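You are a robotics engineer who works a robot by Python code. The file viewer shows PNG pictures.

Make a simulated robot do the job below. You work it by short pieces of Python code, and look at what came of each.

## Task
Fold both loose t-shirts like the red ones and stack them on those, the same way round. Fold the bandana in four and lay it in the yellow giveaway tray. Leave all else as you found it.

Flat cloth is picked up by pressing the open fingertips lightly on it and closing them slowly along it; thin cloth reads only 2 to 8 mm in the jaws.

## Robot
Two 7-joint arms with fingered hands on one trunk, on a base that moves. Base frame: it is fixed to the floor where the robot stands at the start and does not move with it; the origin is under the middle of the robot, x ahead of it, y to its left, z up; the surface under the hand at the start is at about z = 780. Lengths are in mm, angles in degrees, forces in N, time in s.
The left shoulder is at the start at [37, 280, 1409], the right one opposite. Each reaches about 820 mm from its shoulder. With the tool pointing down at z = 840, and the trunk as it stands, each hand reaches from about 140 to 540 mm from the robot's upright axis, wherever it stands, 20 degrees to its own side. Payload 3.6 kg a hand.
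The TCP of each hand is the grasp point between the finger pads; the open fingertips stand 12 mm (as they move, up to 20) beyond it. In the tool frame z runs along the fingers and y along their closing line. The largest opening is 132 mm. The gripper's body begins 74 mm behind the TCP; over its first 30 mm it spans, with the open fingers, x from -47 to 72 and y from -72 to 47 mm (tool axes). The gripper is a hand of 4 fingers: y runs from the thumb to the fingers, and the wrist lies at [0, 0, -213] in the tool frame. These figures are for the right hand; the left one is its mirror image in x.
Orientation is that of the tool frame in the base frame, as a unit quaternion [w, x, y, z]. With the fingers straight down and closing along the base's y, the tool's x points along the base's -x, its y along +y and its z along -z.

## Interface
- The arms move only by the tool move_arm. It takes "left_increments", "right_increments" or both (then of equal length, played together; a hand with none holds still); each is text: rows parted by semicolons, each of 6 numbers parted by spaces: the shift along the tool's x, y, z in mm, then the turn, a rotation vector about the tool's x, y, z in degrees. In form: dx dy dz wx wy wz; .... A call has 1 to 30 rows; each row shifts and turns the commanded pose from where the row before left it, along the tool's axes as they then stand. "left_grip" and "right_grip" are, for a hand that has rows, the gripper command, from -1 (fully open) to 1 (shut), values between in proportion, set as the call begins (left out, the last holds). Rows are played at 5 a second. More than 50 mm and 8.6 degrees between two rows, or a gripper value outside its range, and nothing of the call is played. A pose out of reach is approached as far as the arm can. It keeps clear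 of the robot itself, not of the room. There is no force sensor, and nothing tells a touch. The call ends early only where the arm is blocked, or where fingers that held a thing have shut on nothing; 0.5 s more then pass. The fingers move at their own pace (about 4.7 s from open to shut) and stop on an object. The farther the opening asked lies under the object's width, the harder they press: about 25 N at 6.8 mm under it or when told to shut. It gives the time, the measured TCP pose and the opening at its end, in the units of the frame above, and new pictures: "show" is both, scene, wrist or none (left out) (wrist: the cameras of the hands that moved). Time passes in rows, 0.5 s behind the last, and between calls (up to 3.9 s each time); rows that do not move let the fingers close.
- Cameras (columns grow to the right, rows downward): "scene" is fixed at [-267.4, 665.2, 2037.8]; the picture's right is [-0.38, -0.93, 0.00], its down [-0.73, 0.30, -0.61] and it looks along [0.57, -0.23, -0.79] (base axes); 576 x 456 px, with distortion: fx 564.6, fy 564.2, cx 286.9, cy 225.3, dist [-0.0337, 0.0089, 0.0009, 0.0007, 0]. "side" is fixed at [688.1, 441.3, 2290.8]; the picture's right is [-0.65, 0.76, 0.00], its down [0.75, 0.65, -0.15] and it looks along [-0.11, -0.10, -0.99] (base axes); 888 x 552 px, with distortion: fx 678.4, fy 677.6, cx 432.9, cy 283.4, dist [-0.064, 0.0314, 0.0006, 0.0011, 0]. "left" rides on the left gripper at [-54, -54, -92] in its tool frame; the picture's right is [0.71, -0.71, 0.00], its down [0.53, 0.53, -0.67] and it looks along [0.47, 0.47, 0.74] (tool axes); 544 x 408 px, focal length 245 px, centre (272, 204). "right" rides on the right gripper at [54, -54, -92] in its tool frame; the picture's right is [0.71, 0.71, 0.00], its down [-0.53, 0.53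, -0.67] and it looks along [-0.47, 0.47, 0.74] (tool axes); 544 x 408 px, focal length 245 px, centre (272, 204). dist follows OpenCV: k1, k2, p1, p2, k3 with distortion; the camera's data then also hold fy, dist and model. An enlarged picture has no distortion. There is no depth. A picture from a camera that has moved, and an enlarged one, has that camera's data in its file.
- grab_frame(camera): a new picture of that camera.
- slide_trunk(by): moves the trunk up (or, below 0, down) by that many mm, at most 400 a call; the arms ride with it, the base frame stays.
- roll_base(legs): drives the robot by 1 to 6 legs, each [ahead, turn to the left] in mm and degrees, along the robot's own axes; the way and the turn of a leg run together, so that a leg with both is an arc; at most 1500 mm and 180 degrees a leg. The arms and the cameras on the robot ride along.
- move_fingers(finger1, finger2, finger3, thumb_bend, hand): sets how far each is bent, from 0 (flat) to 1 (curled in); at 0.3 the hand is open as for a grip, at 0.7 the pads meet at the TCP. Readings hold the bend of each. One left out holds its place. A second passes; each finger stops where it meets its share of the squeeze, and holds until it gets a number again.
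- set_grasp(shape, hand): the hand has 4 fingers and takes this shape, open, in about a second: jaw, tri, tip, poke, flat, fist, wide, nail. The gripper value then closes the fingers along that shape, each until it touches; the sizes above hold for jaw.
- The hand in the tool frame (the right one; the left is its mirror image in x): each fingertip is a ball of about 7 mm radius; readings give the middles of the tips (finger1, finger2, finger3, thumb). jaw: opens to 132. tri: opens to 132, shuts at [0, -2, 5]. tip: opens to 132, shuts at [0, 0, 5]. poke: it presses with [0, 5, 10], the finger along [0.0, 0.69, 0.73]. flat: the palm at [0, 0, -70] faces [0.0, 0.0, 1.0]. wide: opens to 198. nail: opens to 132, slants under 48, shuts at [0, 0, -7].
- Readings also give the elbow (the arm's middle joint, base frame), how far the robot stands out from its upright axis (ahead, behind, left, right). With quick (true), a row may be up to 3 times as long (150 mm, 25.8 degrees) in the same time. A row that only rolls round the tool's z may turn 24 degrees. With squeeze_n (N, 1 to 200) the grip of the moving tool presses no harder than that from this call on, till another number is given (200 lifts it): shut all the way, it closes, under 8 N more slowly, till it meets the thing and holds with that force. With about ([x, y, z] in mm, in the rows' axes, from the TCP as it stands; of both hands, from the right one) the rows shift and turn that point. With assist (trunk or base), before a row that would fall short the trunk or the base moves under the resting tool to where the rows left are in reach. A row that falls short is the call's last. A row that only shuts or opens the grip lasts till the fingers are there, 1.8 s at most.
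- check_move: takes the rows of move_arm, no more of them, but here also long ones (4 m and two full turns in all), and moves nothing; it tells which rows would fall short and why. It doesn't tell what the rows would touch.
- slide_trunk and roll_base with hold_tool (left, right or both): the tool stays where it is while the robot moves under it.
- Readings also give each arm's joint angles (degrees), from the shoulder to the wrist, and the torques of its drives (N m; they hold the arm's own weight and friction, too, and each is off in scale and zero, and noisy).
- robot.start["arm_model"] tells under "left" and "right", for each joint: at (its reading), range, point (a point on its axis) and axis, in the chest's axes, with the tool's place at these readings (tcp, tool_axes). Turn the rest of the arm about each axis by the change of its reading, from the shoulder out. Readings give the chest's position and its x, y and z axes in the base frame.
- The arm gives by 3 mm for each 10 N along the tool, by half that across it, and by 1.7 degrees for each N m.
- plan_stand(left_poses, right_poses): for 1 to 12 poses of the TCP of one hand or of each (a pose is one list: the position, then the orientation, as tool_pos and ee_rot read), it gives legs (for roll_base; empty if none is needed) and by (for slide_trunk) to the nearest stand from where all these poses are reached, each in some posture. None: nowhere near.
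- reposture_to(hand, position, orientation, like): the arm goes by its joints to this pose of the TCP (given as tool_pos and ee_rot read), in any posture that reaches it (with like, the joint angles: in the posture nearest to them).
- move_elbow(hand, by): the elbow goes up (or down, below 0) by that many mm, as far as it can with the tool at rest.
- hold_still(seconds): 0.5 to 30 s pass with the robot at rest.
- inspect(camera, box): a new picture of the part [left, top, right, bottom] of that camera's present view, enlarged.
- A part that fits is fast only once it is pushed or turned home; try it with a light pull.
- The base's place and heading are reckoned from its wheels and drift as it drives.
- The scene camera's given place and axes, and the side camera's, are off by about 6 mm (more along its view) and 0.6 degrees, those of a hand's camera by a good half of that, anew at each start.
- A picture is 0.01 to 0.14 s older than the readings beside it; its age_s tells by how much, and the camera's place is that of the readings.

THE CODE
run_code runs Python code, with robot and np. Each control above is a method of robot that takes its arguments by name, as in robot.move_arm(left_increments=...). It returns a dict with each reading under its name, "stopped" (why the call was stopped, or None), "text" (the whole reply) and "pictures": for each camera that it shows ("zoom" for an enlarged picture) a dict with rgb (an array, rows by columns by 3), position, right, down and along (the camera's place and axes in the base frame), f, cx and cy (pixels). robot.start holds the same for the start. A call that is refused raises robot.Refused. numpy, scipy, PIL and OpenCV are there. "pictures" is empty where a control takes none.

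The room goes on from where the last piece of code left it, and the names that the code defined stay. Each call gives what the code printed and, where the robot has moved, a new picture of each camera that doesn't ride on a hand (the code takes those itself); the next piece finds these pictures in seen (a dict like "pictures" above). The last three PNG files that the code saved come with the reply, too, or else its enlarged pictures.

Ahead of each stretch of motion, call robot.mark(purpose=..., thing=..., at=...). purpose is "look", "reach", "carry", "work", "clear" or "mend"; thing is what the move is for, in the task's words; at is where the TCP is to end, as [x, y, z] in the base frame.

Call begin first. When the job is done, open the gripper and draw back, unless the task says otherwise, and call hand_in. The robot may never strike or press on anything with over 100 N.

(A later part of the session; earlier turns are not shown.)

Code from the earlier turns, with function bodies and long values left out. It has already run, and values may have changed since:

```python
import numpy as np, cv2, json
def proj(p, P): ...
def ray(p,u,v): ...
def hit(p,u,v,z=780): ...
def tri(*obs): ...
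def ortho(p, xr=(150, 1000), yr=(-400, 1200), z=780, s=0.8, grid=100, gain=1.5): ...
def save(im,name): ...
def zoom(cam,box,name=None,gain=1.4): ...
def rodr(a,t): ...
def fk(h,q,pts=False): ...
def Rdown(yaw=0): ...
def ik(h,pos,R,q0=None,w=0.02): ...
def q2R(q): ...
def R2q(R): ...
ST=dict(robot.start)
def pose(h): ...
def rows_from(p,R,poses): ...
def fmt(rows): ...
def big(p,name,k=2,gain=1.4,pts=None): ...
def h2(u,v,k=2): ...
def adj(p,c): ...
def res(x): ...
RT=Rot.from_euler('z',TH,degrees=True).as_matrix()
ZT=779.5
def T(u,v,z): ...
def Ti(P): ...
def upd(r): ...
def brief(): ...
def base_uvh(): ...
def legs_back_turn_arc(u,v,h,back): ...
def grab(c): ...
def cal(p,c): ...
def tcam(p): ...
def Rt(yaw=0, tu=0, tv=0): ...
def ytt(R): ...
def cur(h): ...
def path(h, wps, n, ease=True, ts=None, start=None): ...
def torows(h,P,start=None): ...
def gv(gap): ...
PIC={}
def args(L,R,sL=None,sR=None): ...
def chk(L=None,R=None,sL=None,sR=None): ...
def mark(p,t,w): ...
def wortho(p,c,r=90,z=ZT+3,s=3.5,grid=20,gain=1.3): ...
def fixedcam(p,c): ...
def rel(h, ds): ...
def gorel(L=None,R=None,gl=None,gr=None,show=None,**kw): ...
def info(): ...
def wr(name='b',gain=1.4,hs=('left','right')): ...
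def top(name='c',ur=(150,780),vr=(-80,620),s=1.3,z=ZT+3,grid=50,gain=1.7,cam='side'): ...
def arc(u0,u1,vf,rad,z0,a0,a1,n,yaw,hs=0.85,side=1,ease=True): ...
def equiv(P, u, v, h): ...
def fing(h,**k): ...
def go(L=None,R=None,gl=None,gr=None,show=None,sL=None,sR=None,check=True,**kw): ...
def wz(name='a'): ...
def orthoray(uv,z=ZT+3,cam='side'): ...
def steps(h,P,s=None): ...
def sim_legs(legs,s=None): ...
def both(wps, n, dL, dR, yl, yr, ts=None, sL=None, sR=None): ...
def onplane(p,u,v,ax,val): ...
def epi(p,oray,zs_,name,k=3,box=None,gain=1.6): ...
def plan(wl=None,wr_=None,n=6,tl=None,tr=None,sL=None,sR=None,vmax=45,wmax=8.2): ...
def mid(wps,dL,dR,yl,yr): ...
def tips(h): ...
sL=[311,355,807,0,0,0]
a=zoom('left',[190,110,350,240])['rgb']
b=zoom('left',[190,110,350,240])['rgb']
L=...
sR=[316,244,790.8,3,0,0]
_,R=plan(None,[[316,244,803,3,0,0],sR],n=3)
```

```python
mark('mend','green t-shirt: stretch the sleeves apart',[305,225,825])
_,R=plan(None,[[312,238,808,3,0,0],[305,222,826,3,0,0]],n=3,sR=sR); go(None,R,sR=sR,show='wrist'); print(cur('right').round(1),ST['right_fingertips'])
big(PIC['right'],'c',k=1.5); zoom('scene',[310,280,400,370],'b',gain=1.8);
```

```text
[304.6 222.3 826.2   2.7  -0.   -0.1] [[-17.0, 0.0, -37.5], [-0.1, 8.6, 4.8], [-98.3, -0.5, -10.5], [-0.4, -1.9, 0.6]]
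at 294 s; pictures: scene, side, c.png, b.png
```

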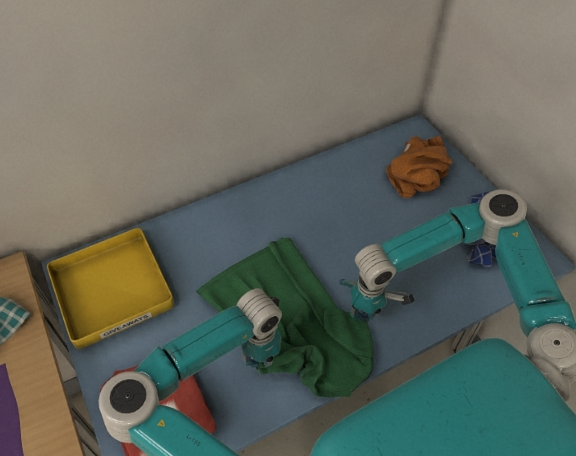

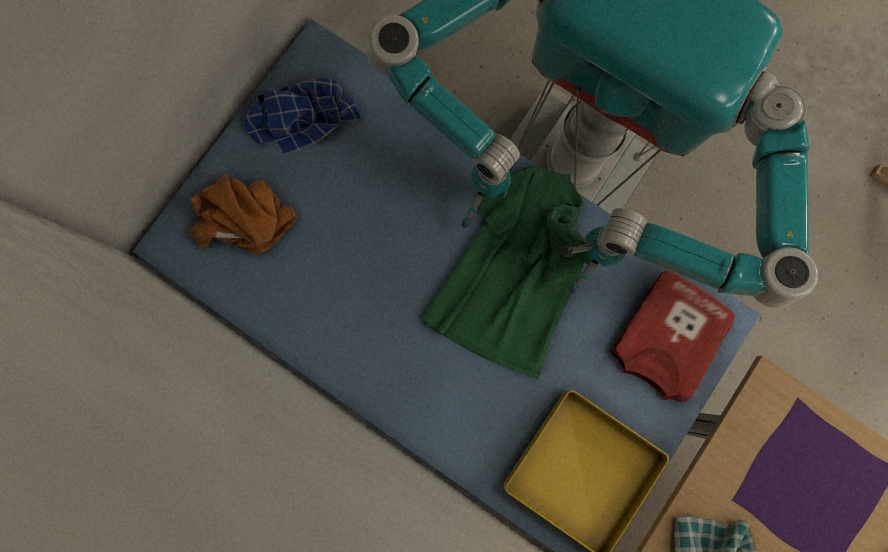

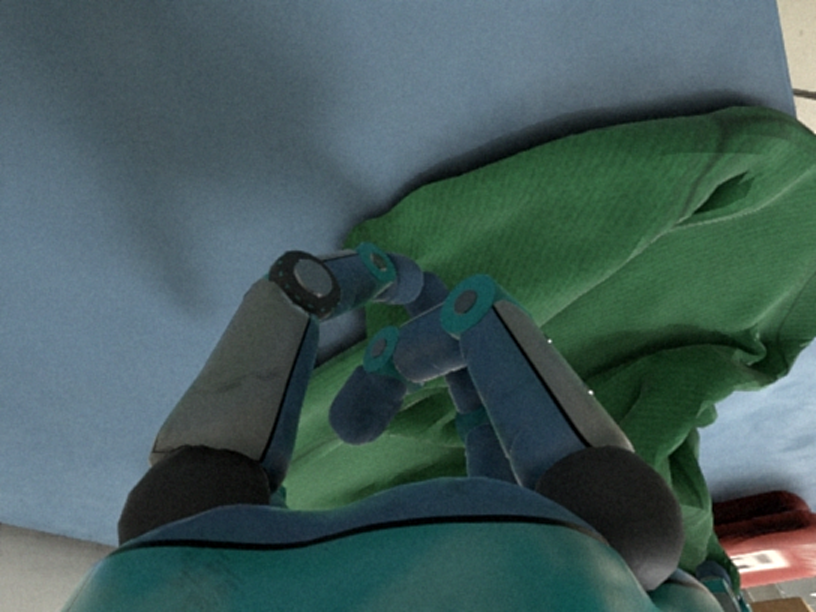

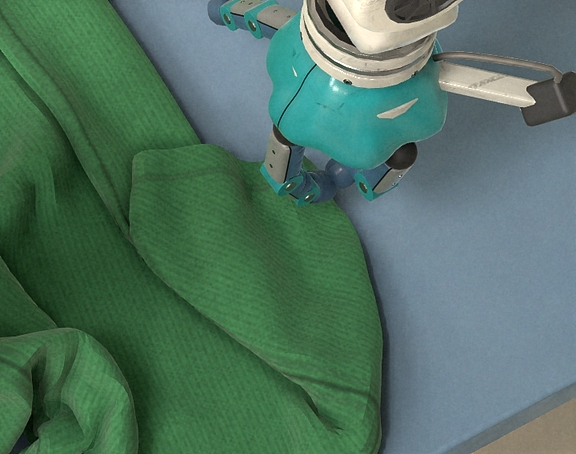

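```python
mark('mend','green t-shirt: hold it down and draw the left side flat',[270,612,845])
sR=[285,296,792,0,0,0]
_,R=plan(None,[[292,280,832,0,0,0],[285,296,812,0,0,0],sR],n=5); go(None,R); print(cur('right').round(1))
L,_=plan([[282,560,866,0,0,0],[268,612,848,0,0,0]],None,n=6); go(L,None,show='wrist'); info()
top('a',ur=(120,660),vr=(180,700),s=1.7,gain=2.0)
zoom('scene',[170,250,400,430],'b',gain=1.8); big(PIC['left'],'c',k=1.5);
```

```text
[284.6 296.3 793.4   0.    0.    0.3]
left [267.9 612.9 848.1  -0.3  -0.    0. ] gap 84.6 tips [[-0.1, 9.9, 4.7], [0.2, -2.9, 1.6]] tq [6.52, 5.71, 3.76, 0.97, 0.1, 0.06, -0.08]
right [284.4 296.5 793.3   0.    0.    0.3] gap 29.0 tips [[0.3, 7.8, 4.4], [-0.4, -1.9, 0.6]] tq [12.45, 2.31, 4.8, 0.62, 0.05, -0.27, 0.02]
t 297.3 stopped None
at 298 s; pictures: scene, side, a.png, b.png, c.png
```

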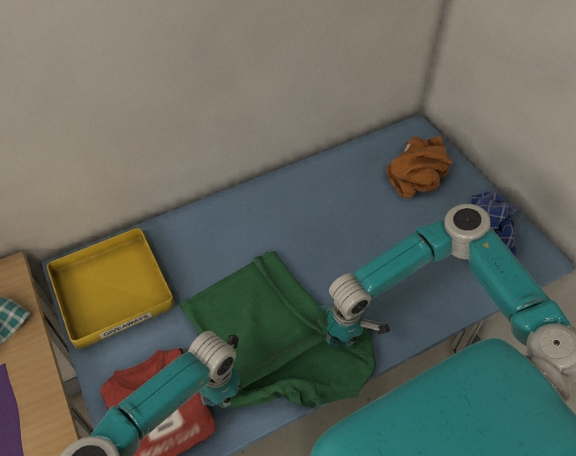

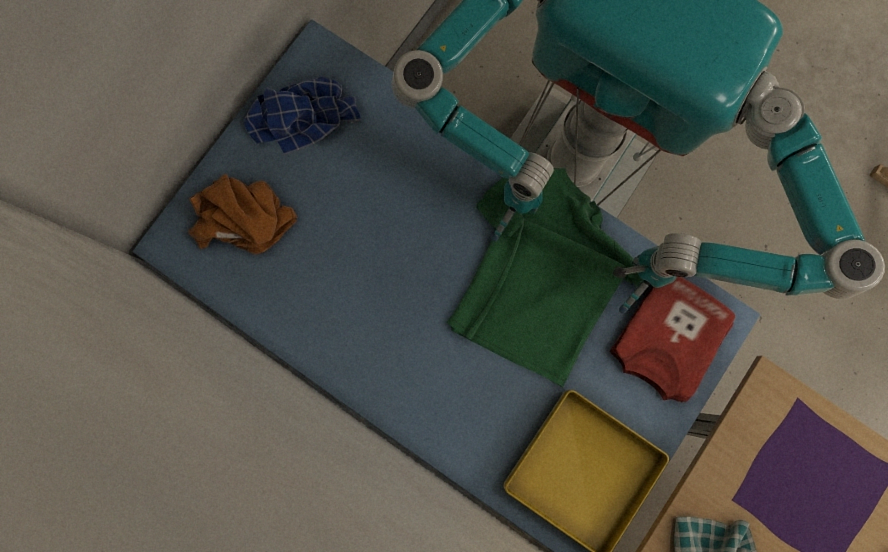

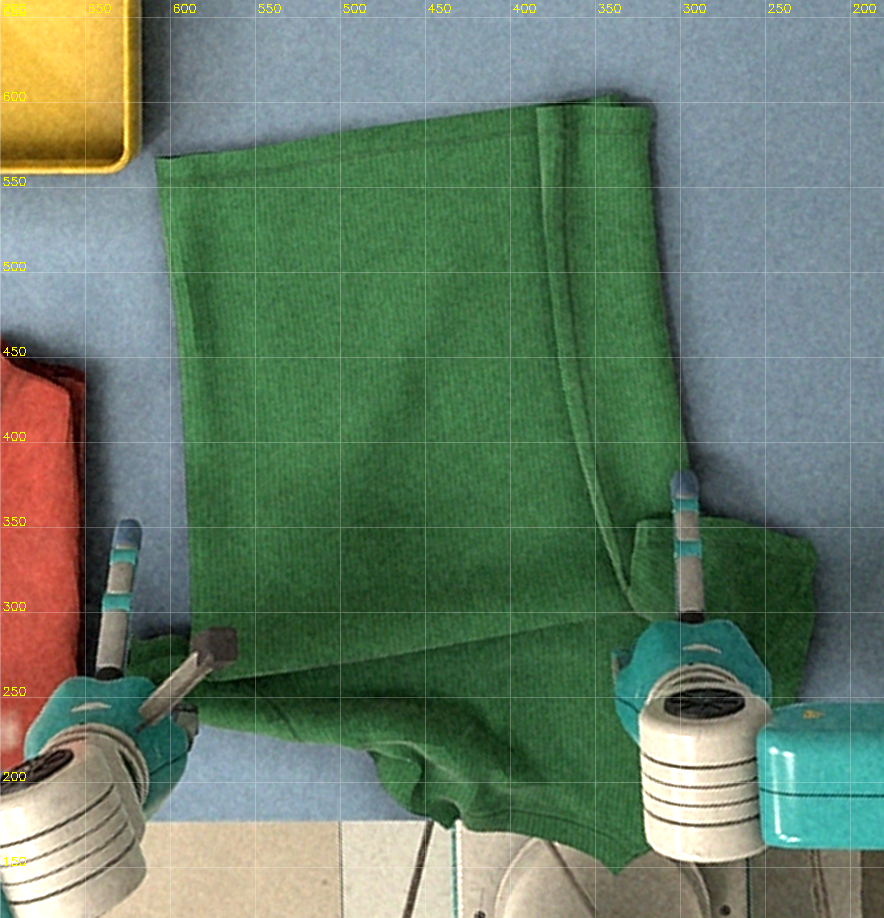

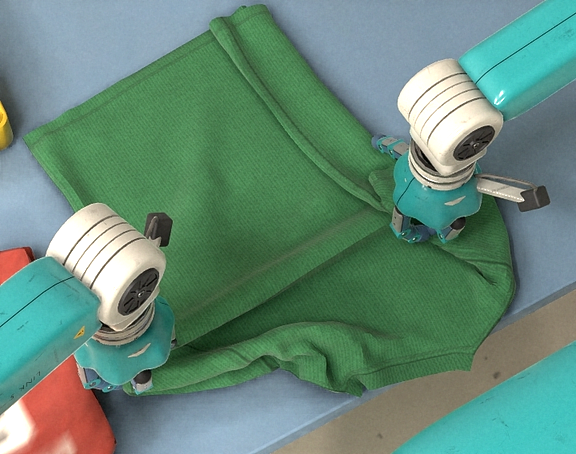

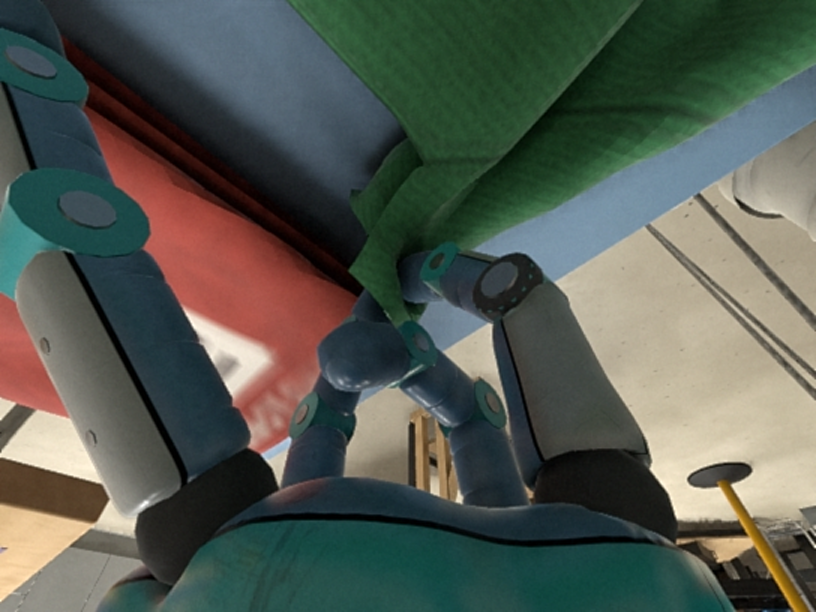

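```python
top('a',ur=(500,650),vr=(280,660),s=3,grid=20,gain=2.0)
def okp(h,w,stand=None):
    P=np.array([w],float) if stand is None else equiv([w],*stand)
    P=path(h,[P[0]],8)
    t=robot.check_move(**args(P if h=='left' else None,P if h=='right' else None))['text']
    if 'fall short' not in t: return 'ok'
    l=[x for x in t.split('\n') if 'fall short' in x][0]; return l[l.find('short:')+7:][:150]
for tu in(10,15,20): print('L',tu,okp('left',[550,568,795,0,tu,0]))
for tu,tv in((20,0),(25,0),(30,0),(30,5),(35,0)): print('R',tu,tv,okp('right',[582,343,792,0,tu,tv]))
print(ST['stands out'],ST['trunk travel left (down, up)'])
```

```text
L 10 ok
L 15 ok
L 20 ok
R 20 0 row 7, 8 (row 7: the arm is stretched; short by 3.0 mm and 0.0 degrees; the last pose is in reach with the trunk moved by -100.0 mm; with assist the r
R 25 0 row 8 (row 8: the arm is stretched; short by 9.0 mm and 1.0 degrees; the last pose is in reach with the trunk moved by -50.0 mm; with assist the robot
R 30 0 ok
R 30 5 ok
R 35 0 ok
[490.0, 260.0, 590.0, 390.0] [-349.0, 327.0]
at 298 s; pictures: scene, side, a.png
```

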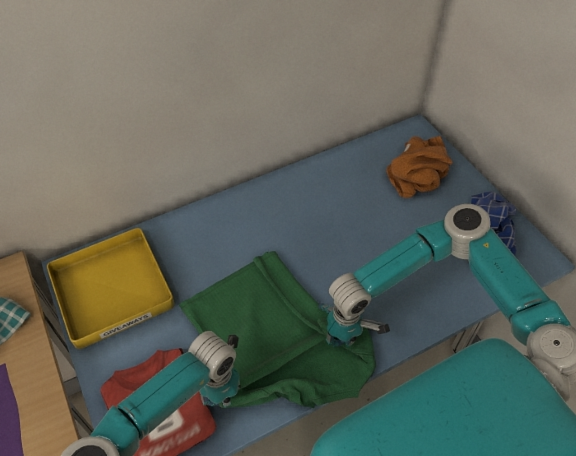

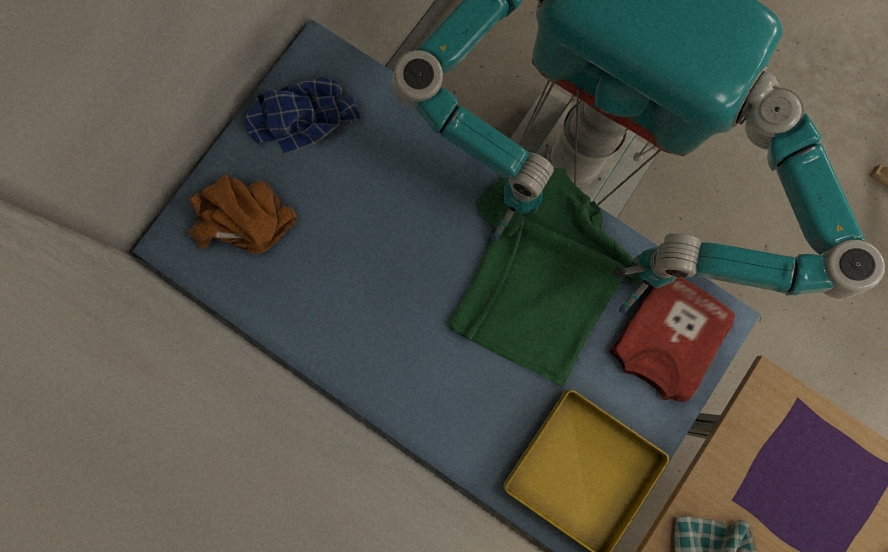

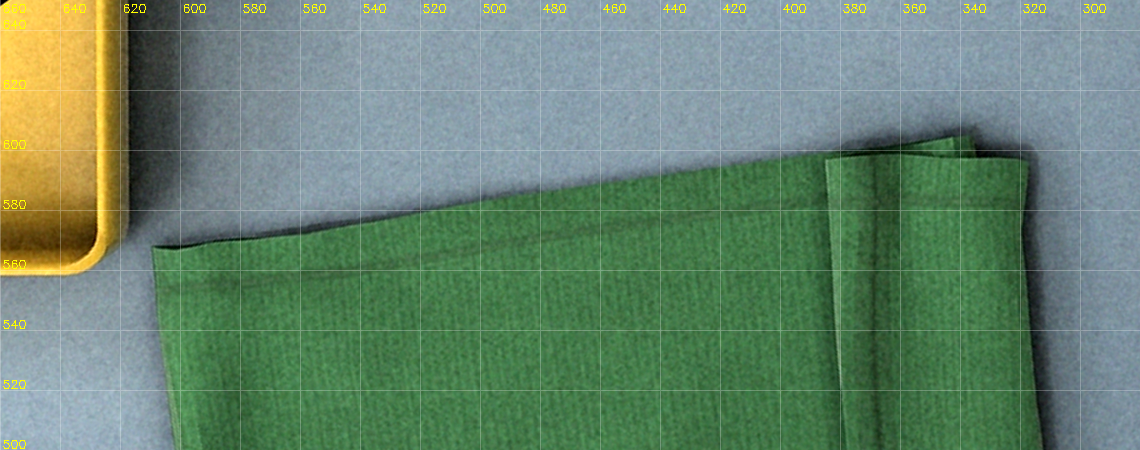

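```python
mark('mend','green t-shirt: hem corners',[548,570,815])
fing('left',finger2=0.53,thumb_bend=0.68)
L,R=plan([[290,615,885,0,0,0],[450,585,875,0,12,2],[548,570,818,0,20,3]],[[290,296,840,0,0,0],[450,320,865,0,18,0],[582,344,816,0,31,0]],n=10,sR=sR,tl=[.15,.6,1],tr=[.15,.6,1])
go(L,R,sR=sR); fing('right',finger2=0.505,thumb_bend=0.68); info()
for h in('left','right'): PIC[h]=grab(h); print(tips(h).round(0))
save(np.hstack([wortho(PIC['left'],(545,585),r=70,s=4),wortho(PIC['right'],(580,360),r=70,s=4,z=ZT+8)]),'a'); wr('b')
```

```text
left [0.0, 0.54, 1.0, 0.7] [[-99.4, -0.2, -11.1], [-0.1, 33.8, 5.2], [-16.6, -0.9, -38.4], [0.9, -6.3, 2.0]]
right [1.0, 0.53, 0.01, 0.7] [[-17.0, 0.0, -37.5], [0.6, 33.6, 6.4], [-98.3, -0.5, -10.5], [-0.1, -6.2, 1.7]]
left [548.2 570.7 817.4   0.1  19.9   2.9] gap 84.6 tips [[-0.7, 34.7, 5.2], [0.9, -6.3, 2.0]] tq [11.11, 6.72, 3.68, 0.99, -0.07, -0.22, -0.07]
right [581.6 343.5 817.   -0.   30.9   0.4] gap 30.2 tips [[0.6, 33.6, 6.4], [-0.1, -6.2, 1.7]] tq [16.6, 3.41, 3.48, -0.56, -0.32, 0.24, 0.06]
t 303.5 stopped None
[[638. 569. 862.]
 [550. 606. 814.]
 [551. 568. 859.]
 [548. 565. 815.]]
[[577. 343. 858.]
 [584. 377. 811.]
 [661. 343. 876.]
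 [583. 337. 816.]]
at 303 s; pictures: scene, side, a.png, b.png
```

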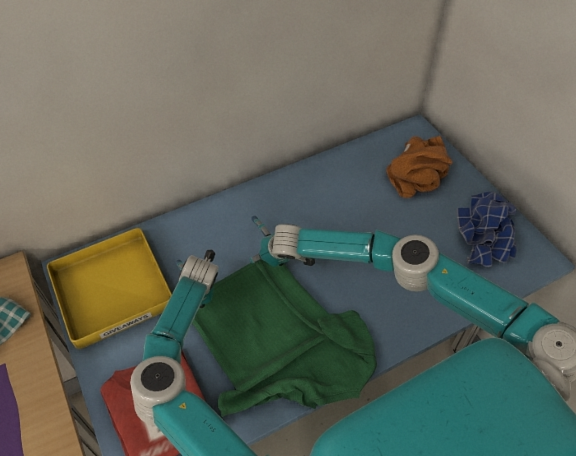

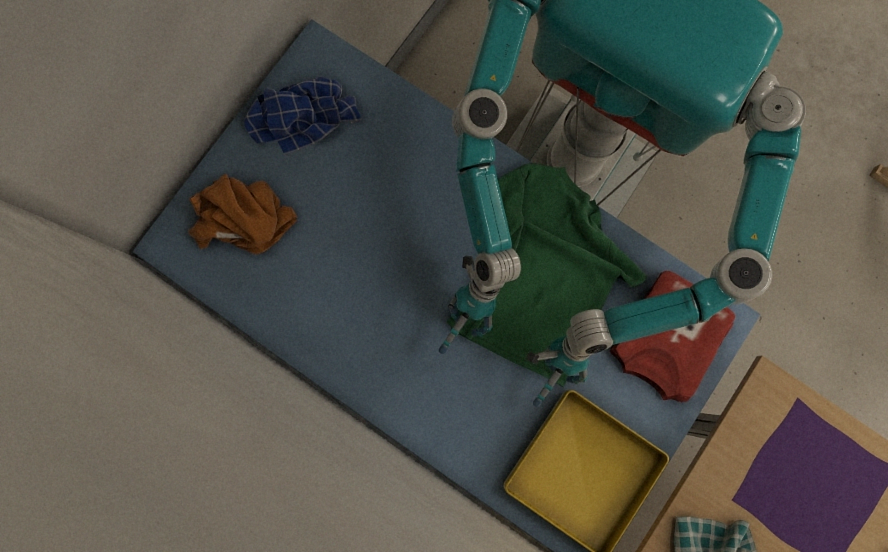

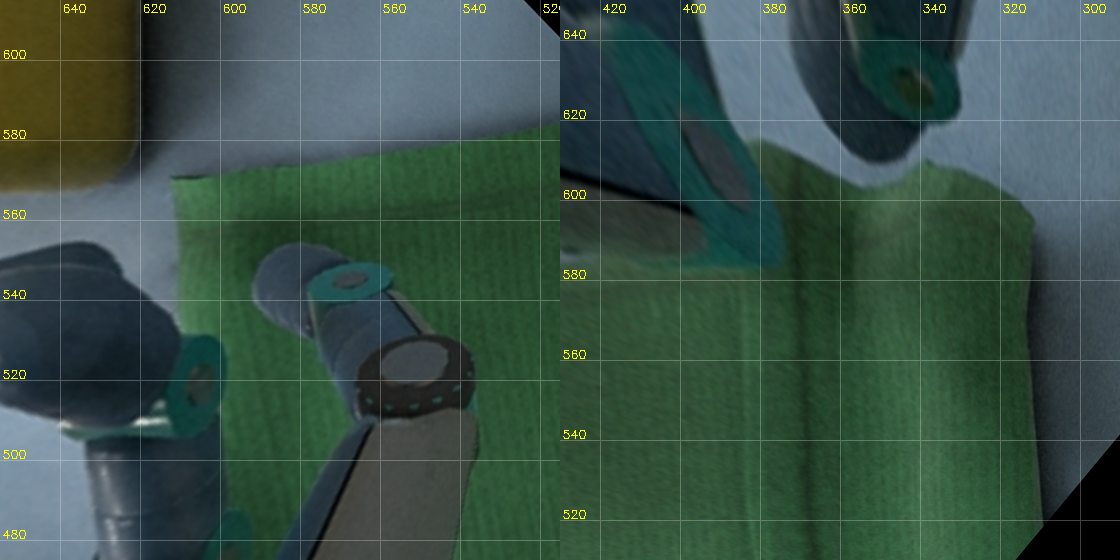

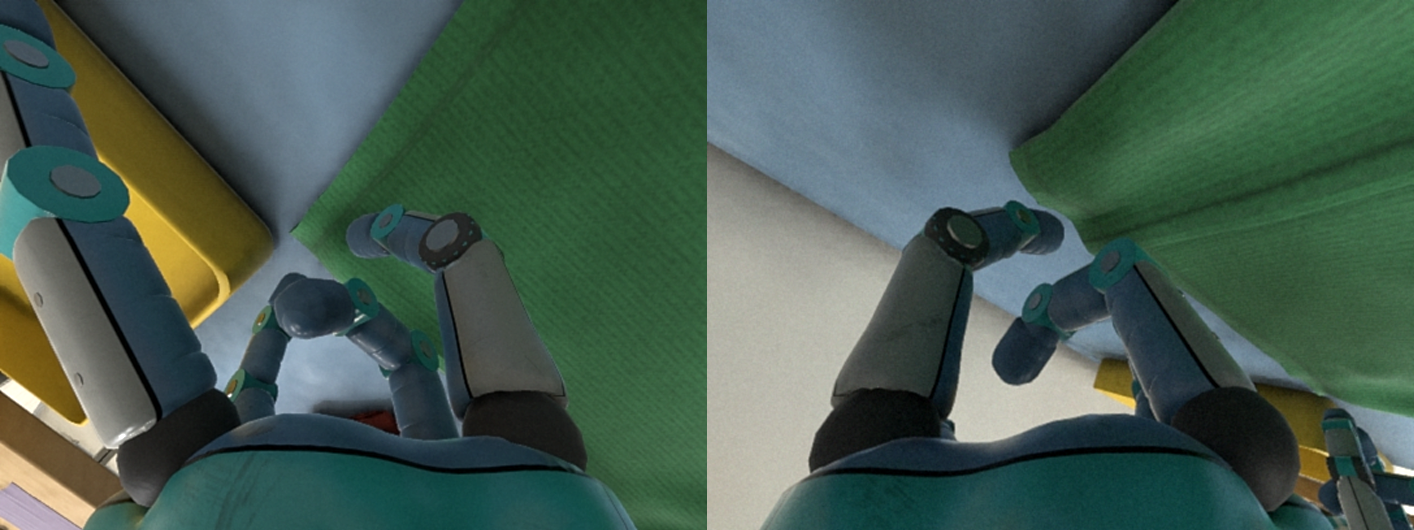

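```python
ZC={'left':791.3,'right':787.9}
def aim(h,outer,uv,yaw,tu=0,tv=0,press=2.8,dz=0,lev=True):
    # TCP pose with the outer tip (1: finger2, 3: thumb) at uv, both tips level, pressed in by `press`
    t=np.array(ST[h+'_fingertips'],float); d=np.array([-np.sin(np.radians(yaw)),np.cos(np.radians(yaw))])
    for _ in range(4):
        R=RT.T@Rt(yaw,tu,tv); a,b=R@t[1],R@t[3]
        if not lev: break
        e=np.degrees((b[2]-a[2])/np.linalg.norm(a-b)); tu+=e*d[0]; tv+=e*d[1]
    o=(RT.T@Rt(yaw,tu,tv))@t[outer]
    return [float(x) for x in(uv[0]-o[0],uv[1]-o[1],ZC[h]+dz-press-o[2],yaw,tu,tv)]
sL=aim('left',1,(551,608),0,20); sR=aim('right',1,(584,383),0,31,dz=0.8); print(np.round(sL,1),np.round(sR,1))
up=lambda s,d:[s[0],s[1],s[2]+d]+list(s[3:])
L,R=plan([up(sL,12),sL],[up(sR,14),sR],n=4); go(L,R); print(tips('left').round(1),tips('right').round(1))
fing('left',finger2=0.745,thumb_bend=0.735); fing('right',finger2=0.745,thumb_bend=0.735); wz('a')
```

```text
[548.9 573.1 791.1   0.   20.    3.5] [582.2 348.9 788.    0.   31.    6.6]
[[638.3 571.2 839. ]
 [550.9 607.9 791.7]
 [551.2 569.7 835.9]
 [548.8 566.8 791.8]] [[578.2 344.2 830.9]
 [584.7 389.4 790.2]
 [661.6 344.3 850.3]
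 [583.8 343.5 788.5]]
left [0.0, 0.54, 1.0, 0.75] [[-99.4, -0.2, -11.1], [-0.2, 31.7, 7.1], [-16.6, -0.9, -38.4], [0.0, 0.6, -0.2]]
right [1.0, 0.63, 0.01, 0.74] [[-17.0, 0.0, -37.5], [-0.2, 18.2, 6.3], [-98.3, -0.5, -10.5], [-0.7, 0.1, 0.1]]
at 308 s; pictures: scene, side, a.png
```

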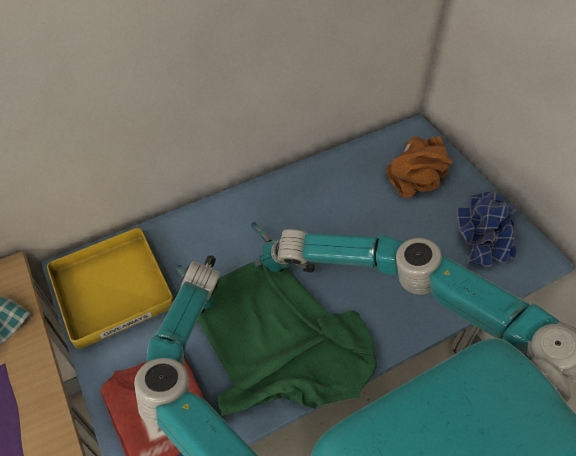

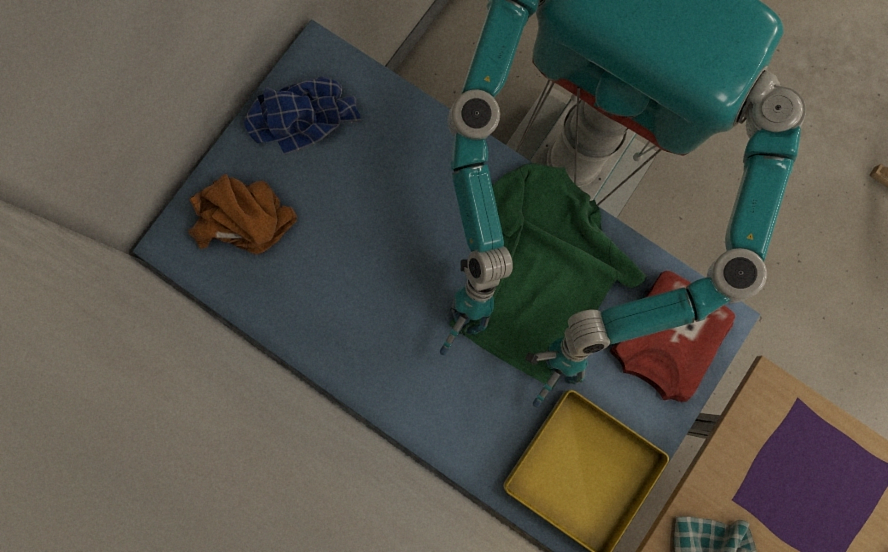

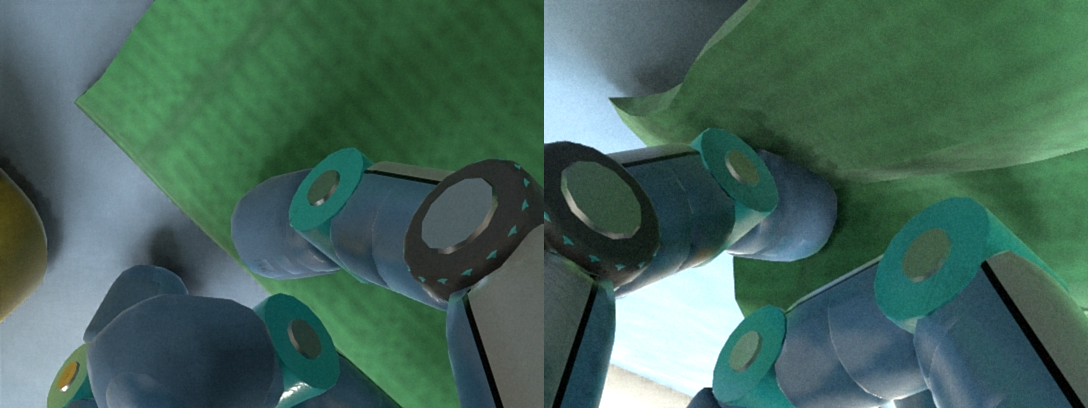

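```python
for h in('left','right'): PIC[h]=grab(h); print(ST[h+'_bend'],tips(h).round(1))
save(np.hstack([wortho(PIC['left'],(545,585),r=70,s=4),wortho(PIC['right'],(560,360),r=70,s=4,z=ZT+8)]),'a'); wr('b',gain=1.7)
zoom('scene',[235,225,305,285],'c',gain=1.9);
```

```text
[0.0, 0.54, 1.0, 0.75] [[638.  572.6 841.2]
 [550.9 606.6 791.8]
 [550.9 570.7 837.8]
 [548.7 575.1 796.4]]
[1.0, 0.63, 0.01, 0.74] [[577.4 345.7 831.1]
 [585.2 369.3 787.3]
 [660.8 345.7 850.5]
 [583.  350.6 790.8]]
at 308 s; pictures: a.png, b.png, c.png
```

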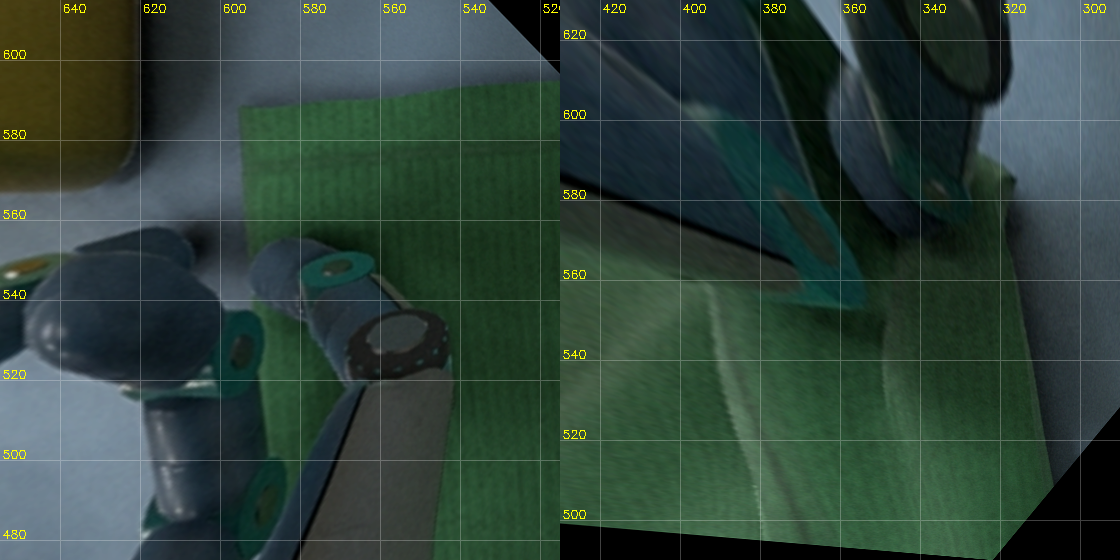

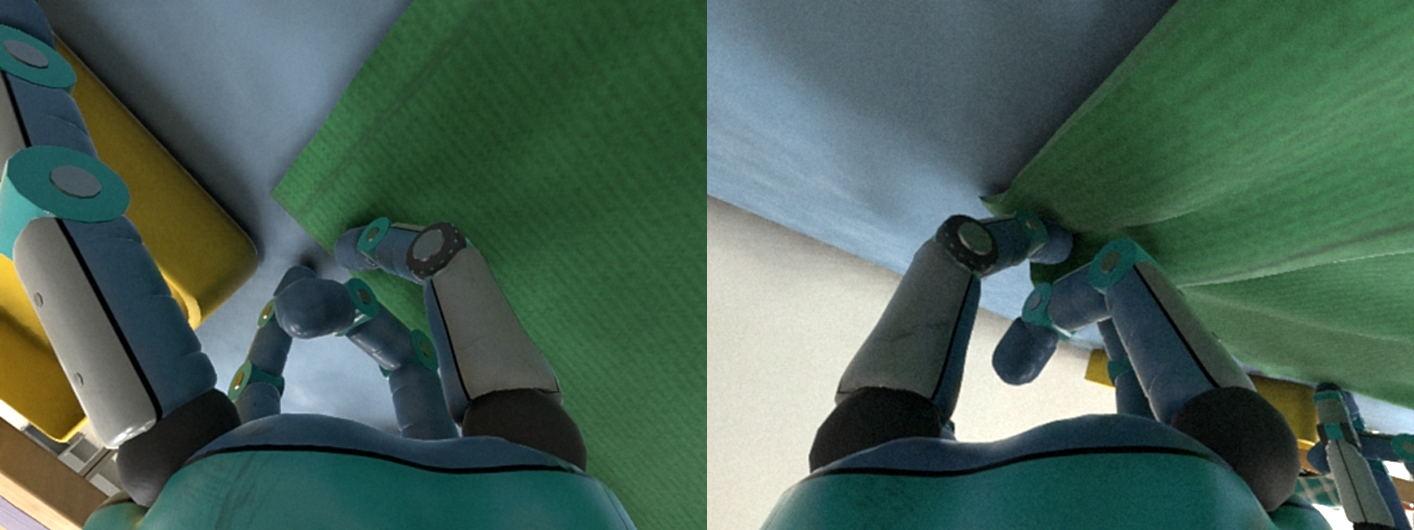

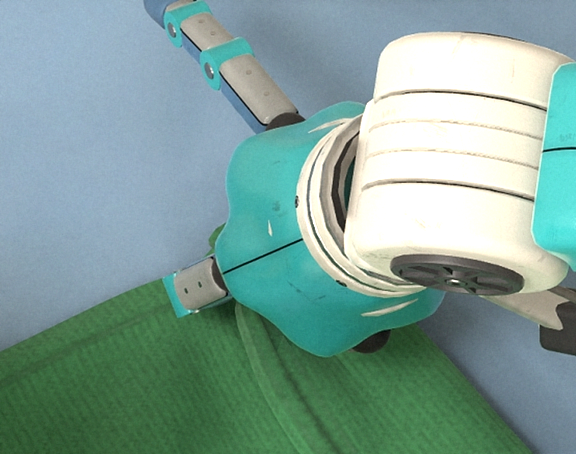

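```python
mark('mend','green t-shirt: hem corners',[575,340,835])
gorel([[0,0,5],[0,0,8]],[[0,0,2.5],[0,0,2]])
fing('right',finger2=0.745,thumb_bend=0.725); fing('left',finger2=0.555,thumb_bend=0.555)
L,R=plan([[566,558,812,12,18,0]],[[580,345,812,0,31,4],[575,335,840,0,32,0]],n=5); go(L,R,show='wrist'); info()
save(wortho(PIC['left'],(565,575),r=70,s=4),'a'); wr('b',gain=1.7)
zoom('scene',[235,225,315,290],'c',gain=1.9);
```

```text
right [1.0, 0.66, 0.01, 0.71] [[-17.0, 0.0, -37.5], [0.1, 12.4, 6.7], [-98.3, -0.5, -10.5], [-0.6, -3.5, 1.2]]
left [0.0, 0.55, 1.0, 0.55] [[-99.4, -0.2, -11.1], [0.1, 30.7, 4.9], [-16.6, -0.9, -38.4], [-0.5, -29.6, 4.3]]
left [566.6 558.3 811.6  12.2  18.1   0.1] gap 89.9 tips [[0.1, 30.7, 4.9], [0.0, -30.1, 4.8]] tq [11.19, 7.03, 3.22, 1.23, -0.1, -0.27, -0.14]
right [575.6 334.9 840.1  -0.   31.6  -0. ] gap 29.8 tips [[0.0, 11.1, 6.4], [0.3, -3.5, 1.7]] tq [16.71, 3.57, 4.42, -1.15, -0.32, 0.11, -0.02]
t 312.3 stopped None
at 312 s; pictures: scene, side, a.png, b.png, c.png
```

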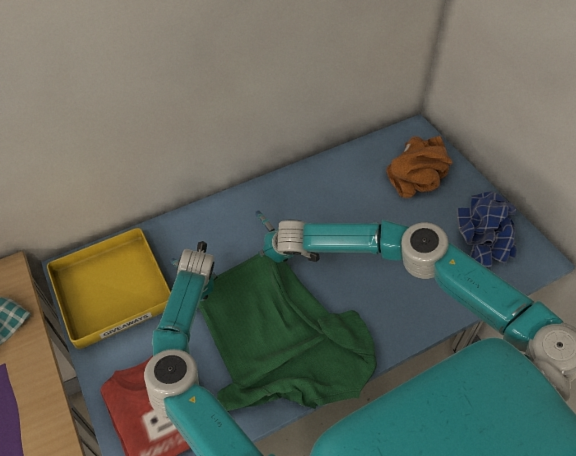

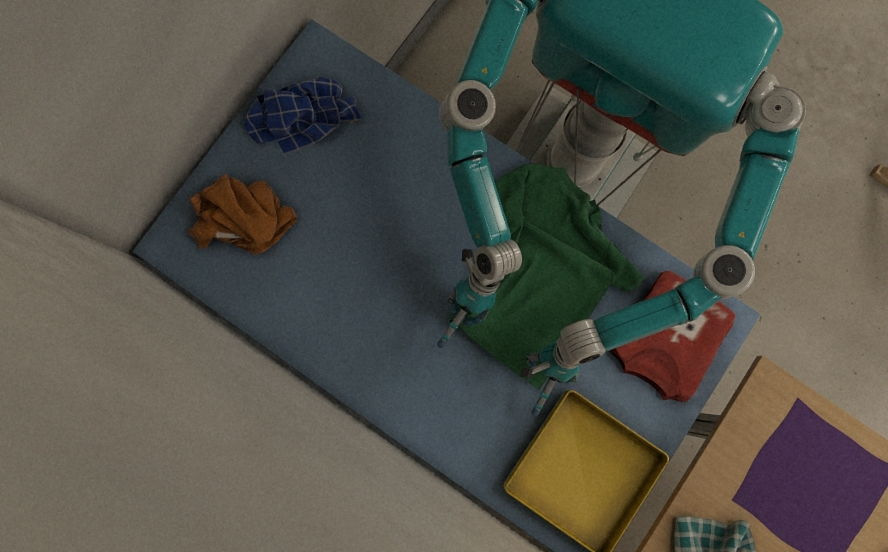

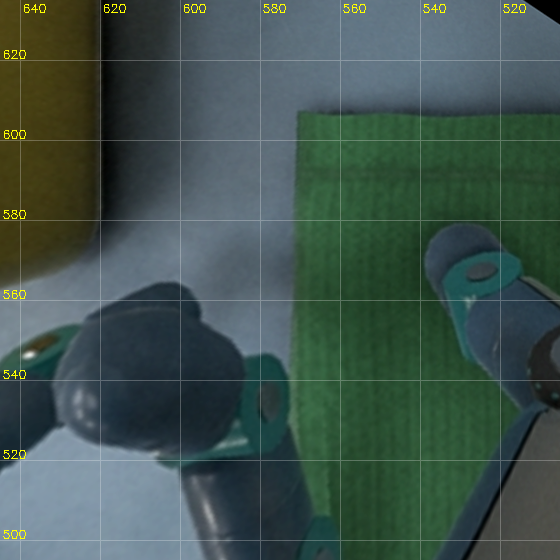

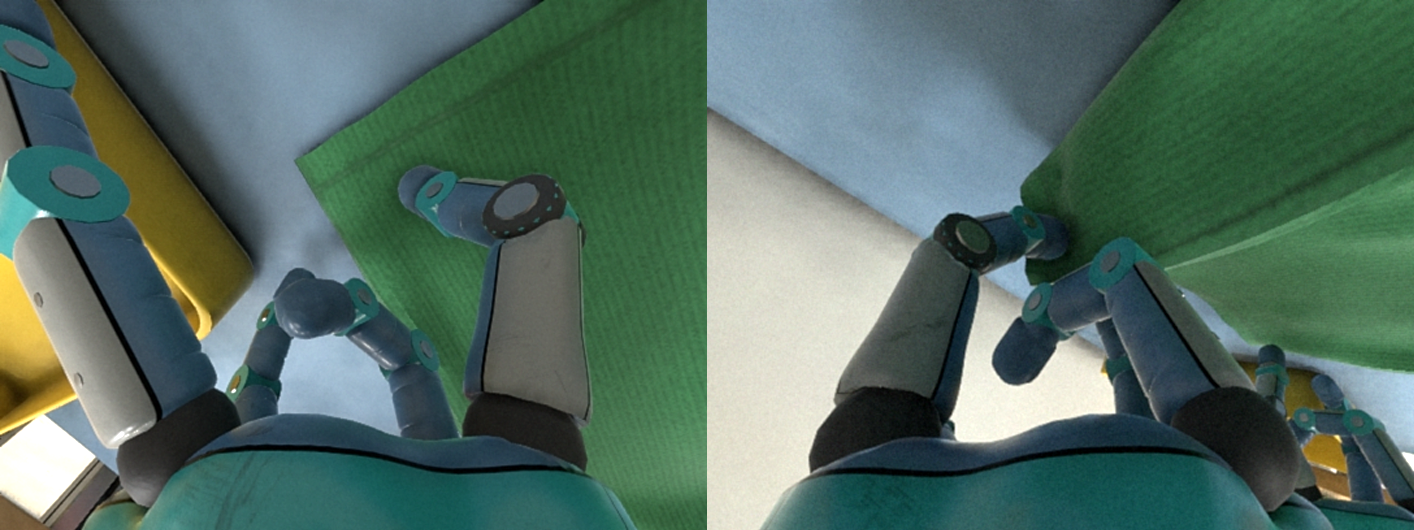

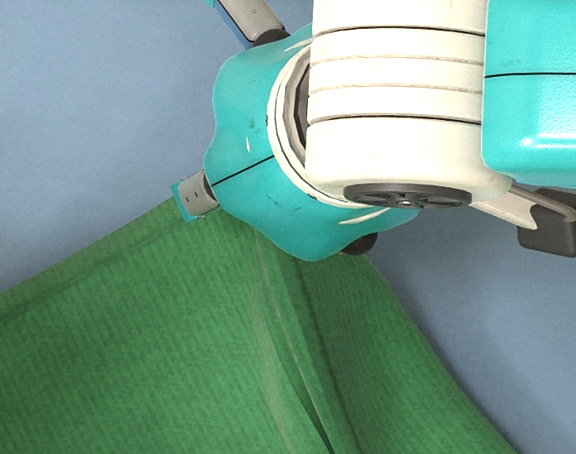

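```python
sL=aim('left',1,(588,564),0,20,lev=False,press=2.5); print(np.round(sL,1))
mark('mend','green t-shirt: left hem corner',sL)
L,_=plan([up(sL,14),sL],None,n=4); go(L,None); print(tips('left').round(1))
fing('left',finger2=0.735,thumb_bend=0.735); PIC['left']=grab('left'); big(PIC['left'],'a',k=1.5);
```

```text
[586.4 533.3 793.4   0.   20.    0. ]
[[676.4 532.3 841.3]
 [588.5 563.2 792. ]
 [589.2 531.8 838.6]
 [588.4 502.4 792.4]]
left [0.0, 0.67, 1.0, 0.72] [[-99.4, -0.2, -11.1], [0.0, 11.4, 5.7], [-16.6, -0.9, -38.4], [-0.2, -4.3, 4.2]]
at 315 s; pictures: scene, side, a.png
```

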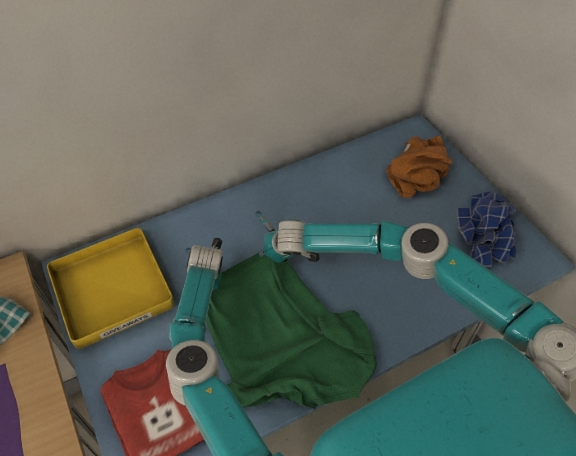

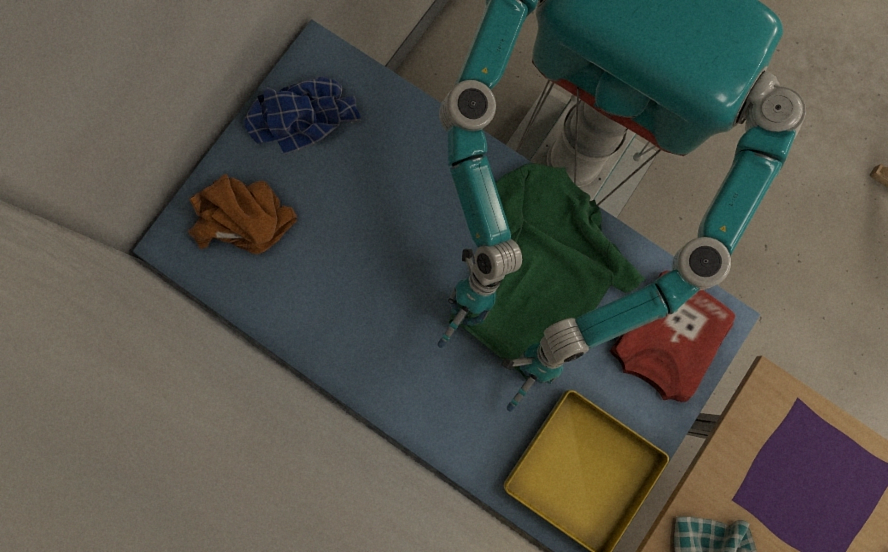

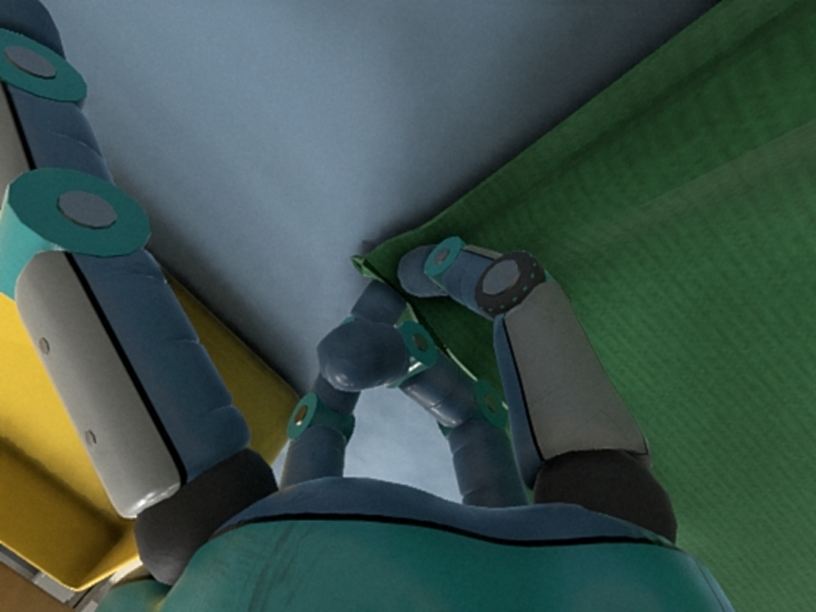

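```python
mark('mend','green t-shirt: hang it by the hem',[400,362,1250])
L,R=plan([[575,528,850,0,24,0],[500,500,950,0,32,0],[410,468,1020,0,40,0]],[[568,325,862,0,32,0],[500,293,950,0,35,0],[410,260,1017,0,40,0]],n=9,sL=sL)
go(L,R,sL=sL); info()
r=upd(robot.slide_trunk(by=240)); brief()
for h in('left','right'): PIC[h]=grab(h)
wr('b'); big(grab('scene'),'a',k=2)
None
```

```text
left [ 410.4  468.5 1020.8   -0.2   40.2   -0. ] gap 85.0 tips [[-0.8, 9.3, 6.1], [0.2, -5.9, 4.6]] tq [8.22, 4.87, 3.85, -0.49, -0.28, 0.16, -0.15]
right [ 410.1  260.  1017.5   -0.1   40.4    0. ] gap 30.1 tips [[0.0, 11.1, 6.4], [0.3, -3.5, 1.7]] tq [12.21, 2.71, 5.41, -2.2, -0.56, -0.42, -0.04]
t 317.5 stopped None
left uvz [ 411.3  467.6 1258.9] zaxis [ 0.64 -0.   -0.77] yaw -0.3 gap 85.0 q [91.6, 48.4, -66.1, 113.1, -116.6, 89.6, -8.3] elbow [ 213.  749. 1393.]
right uvz [ 410.3  260.3 1254.8] zaxis [ 0.65 -0.   -0.76] yaw 0.1 gap 30.1 q [91.2, 41.7, -64.6, 111.0, 60.6, -95.1, -4.0] elbow [ 244.  -25. 1381.]
t 321.1 base uv [-100.1  335.2] h 1.3 chest [ -97.  339. 1312.] bow 0.2 stopped None
at 323 s; pictures: scene, side, b.png, a.png
```

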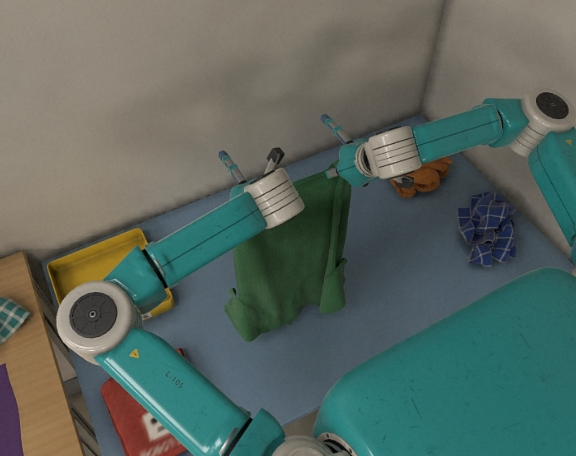

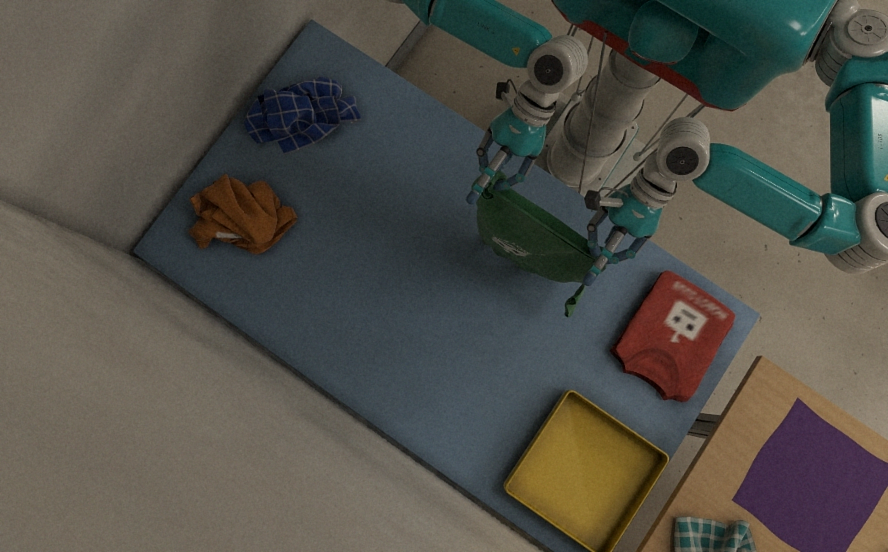

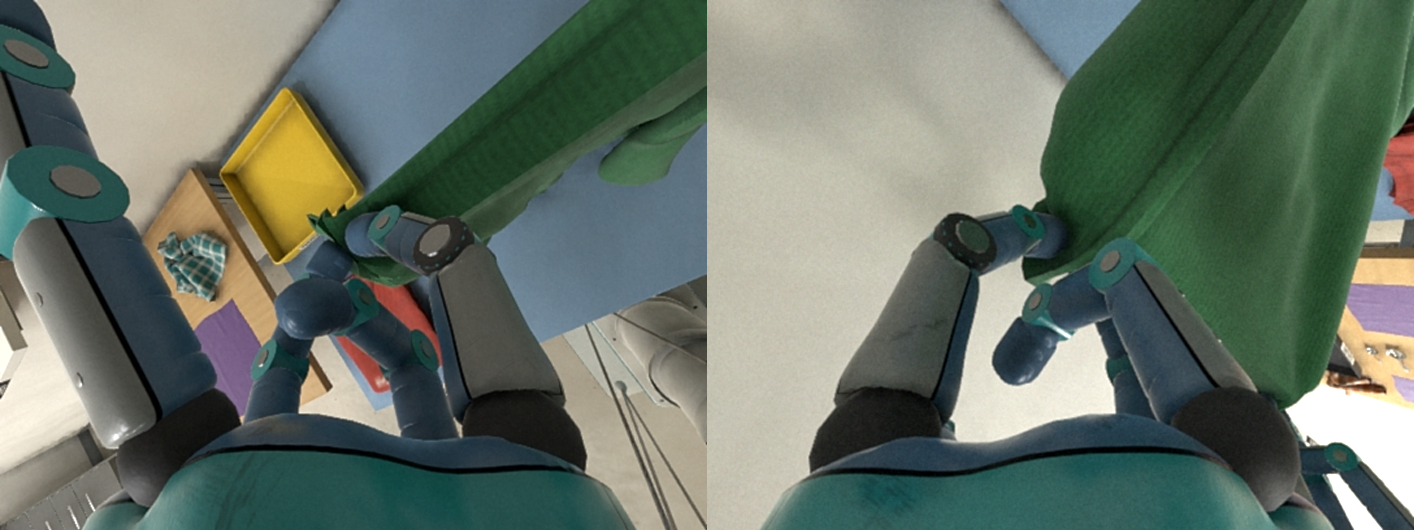

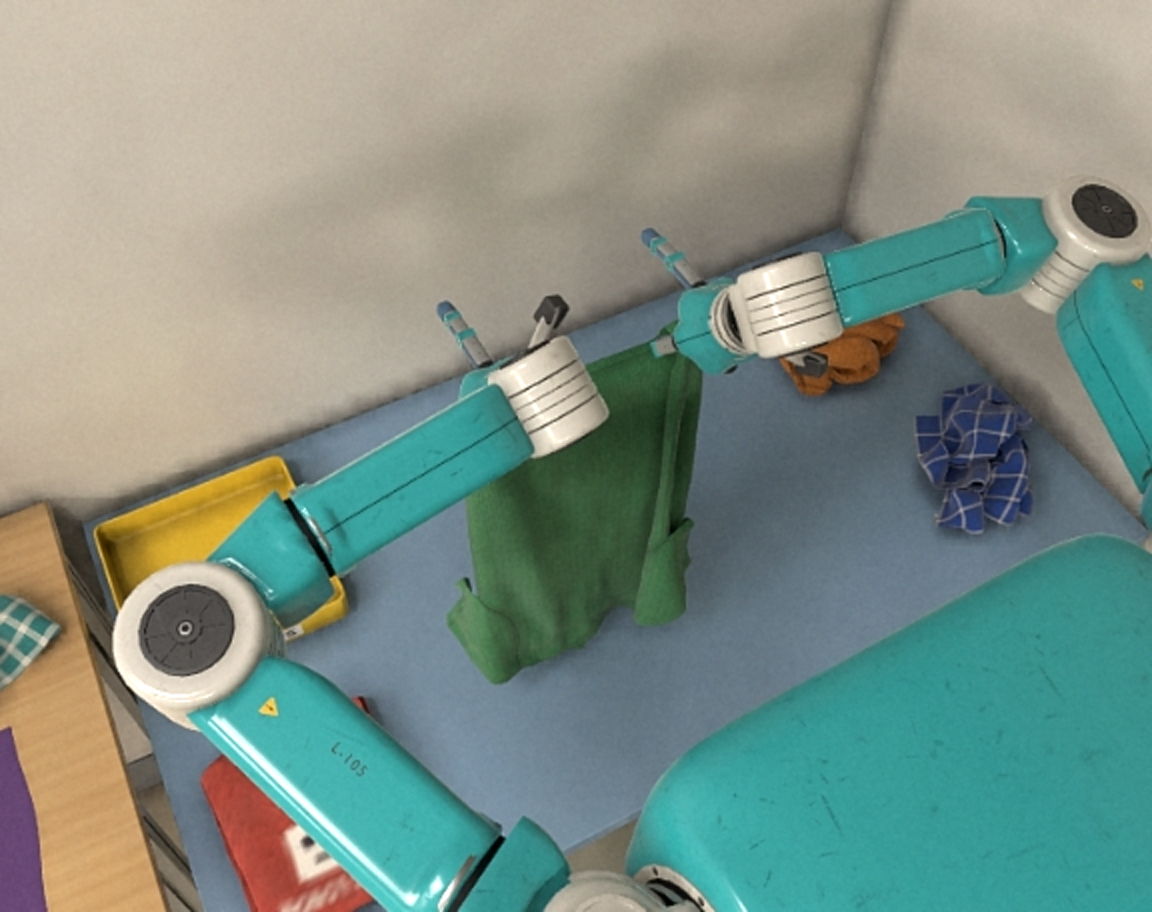

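```python
zoom('scene',[200,180,380,350],'a',gain=1.8); zoom('side',[455,170,635,330],'b',gain=2.4); zoom('left',[330,0,544,200],'c',gain=1.5);
```

```text
at 323 s; pictures: a.png, b.png, c.png
```

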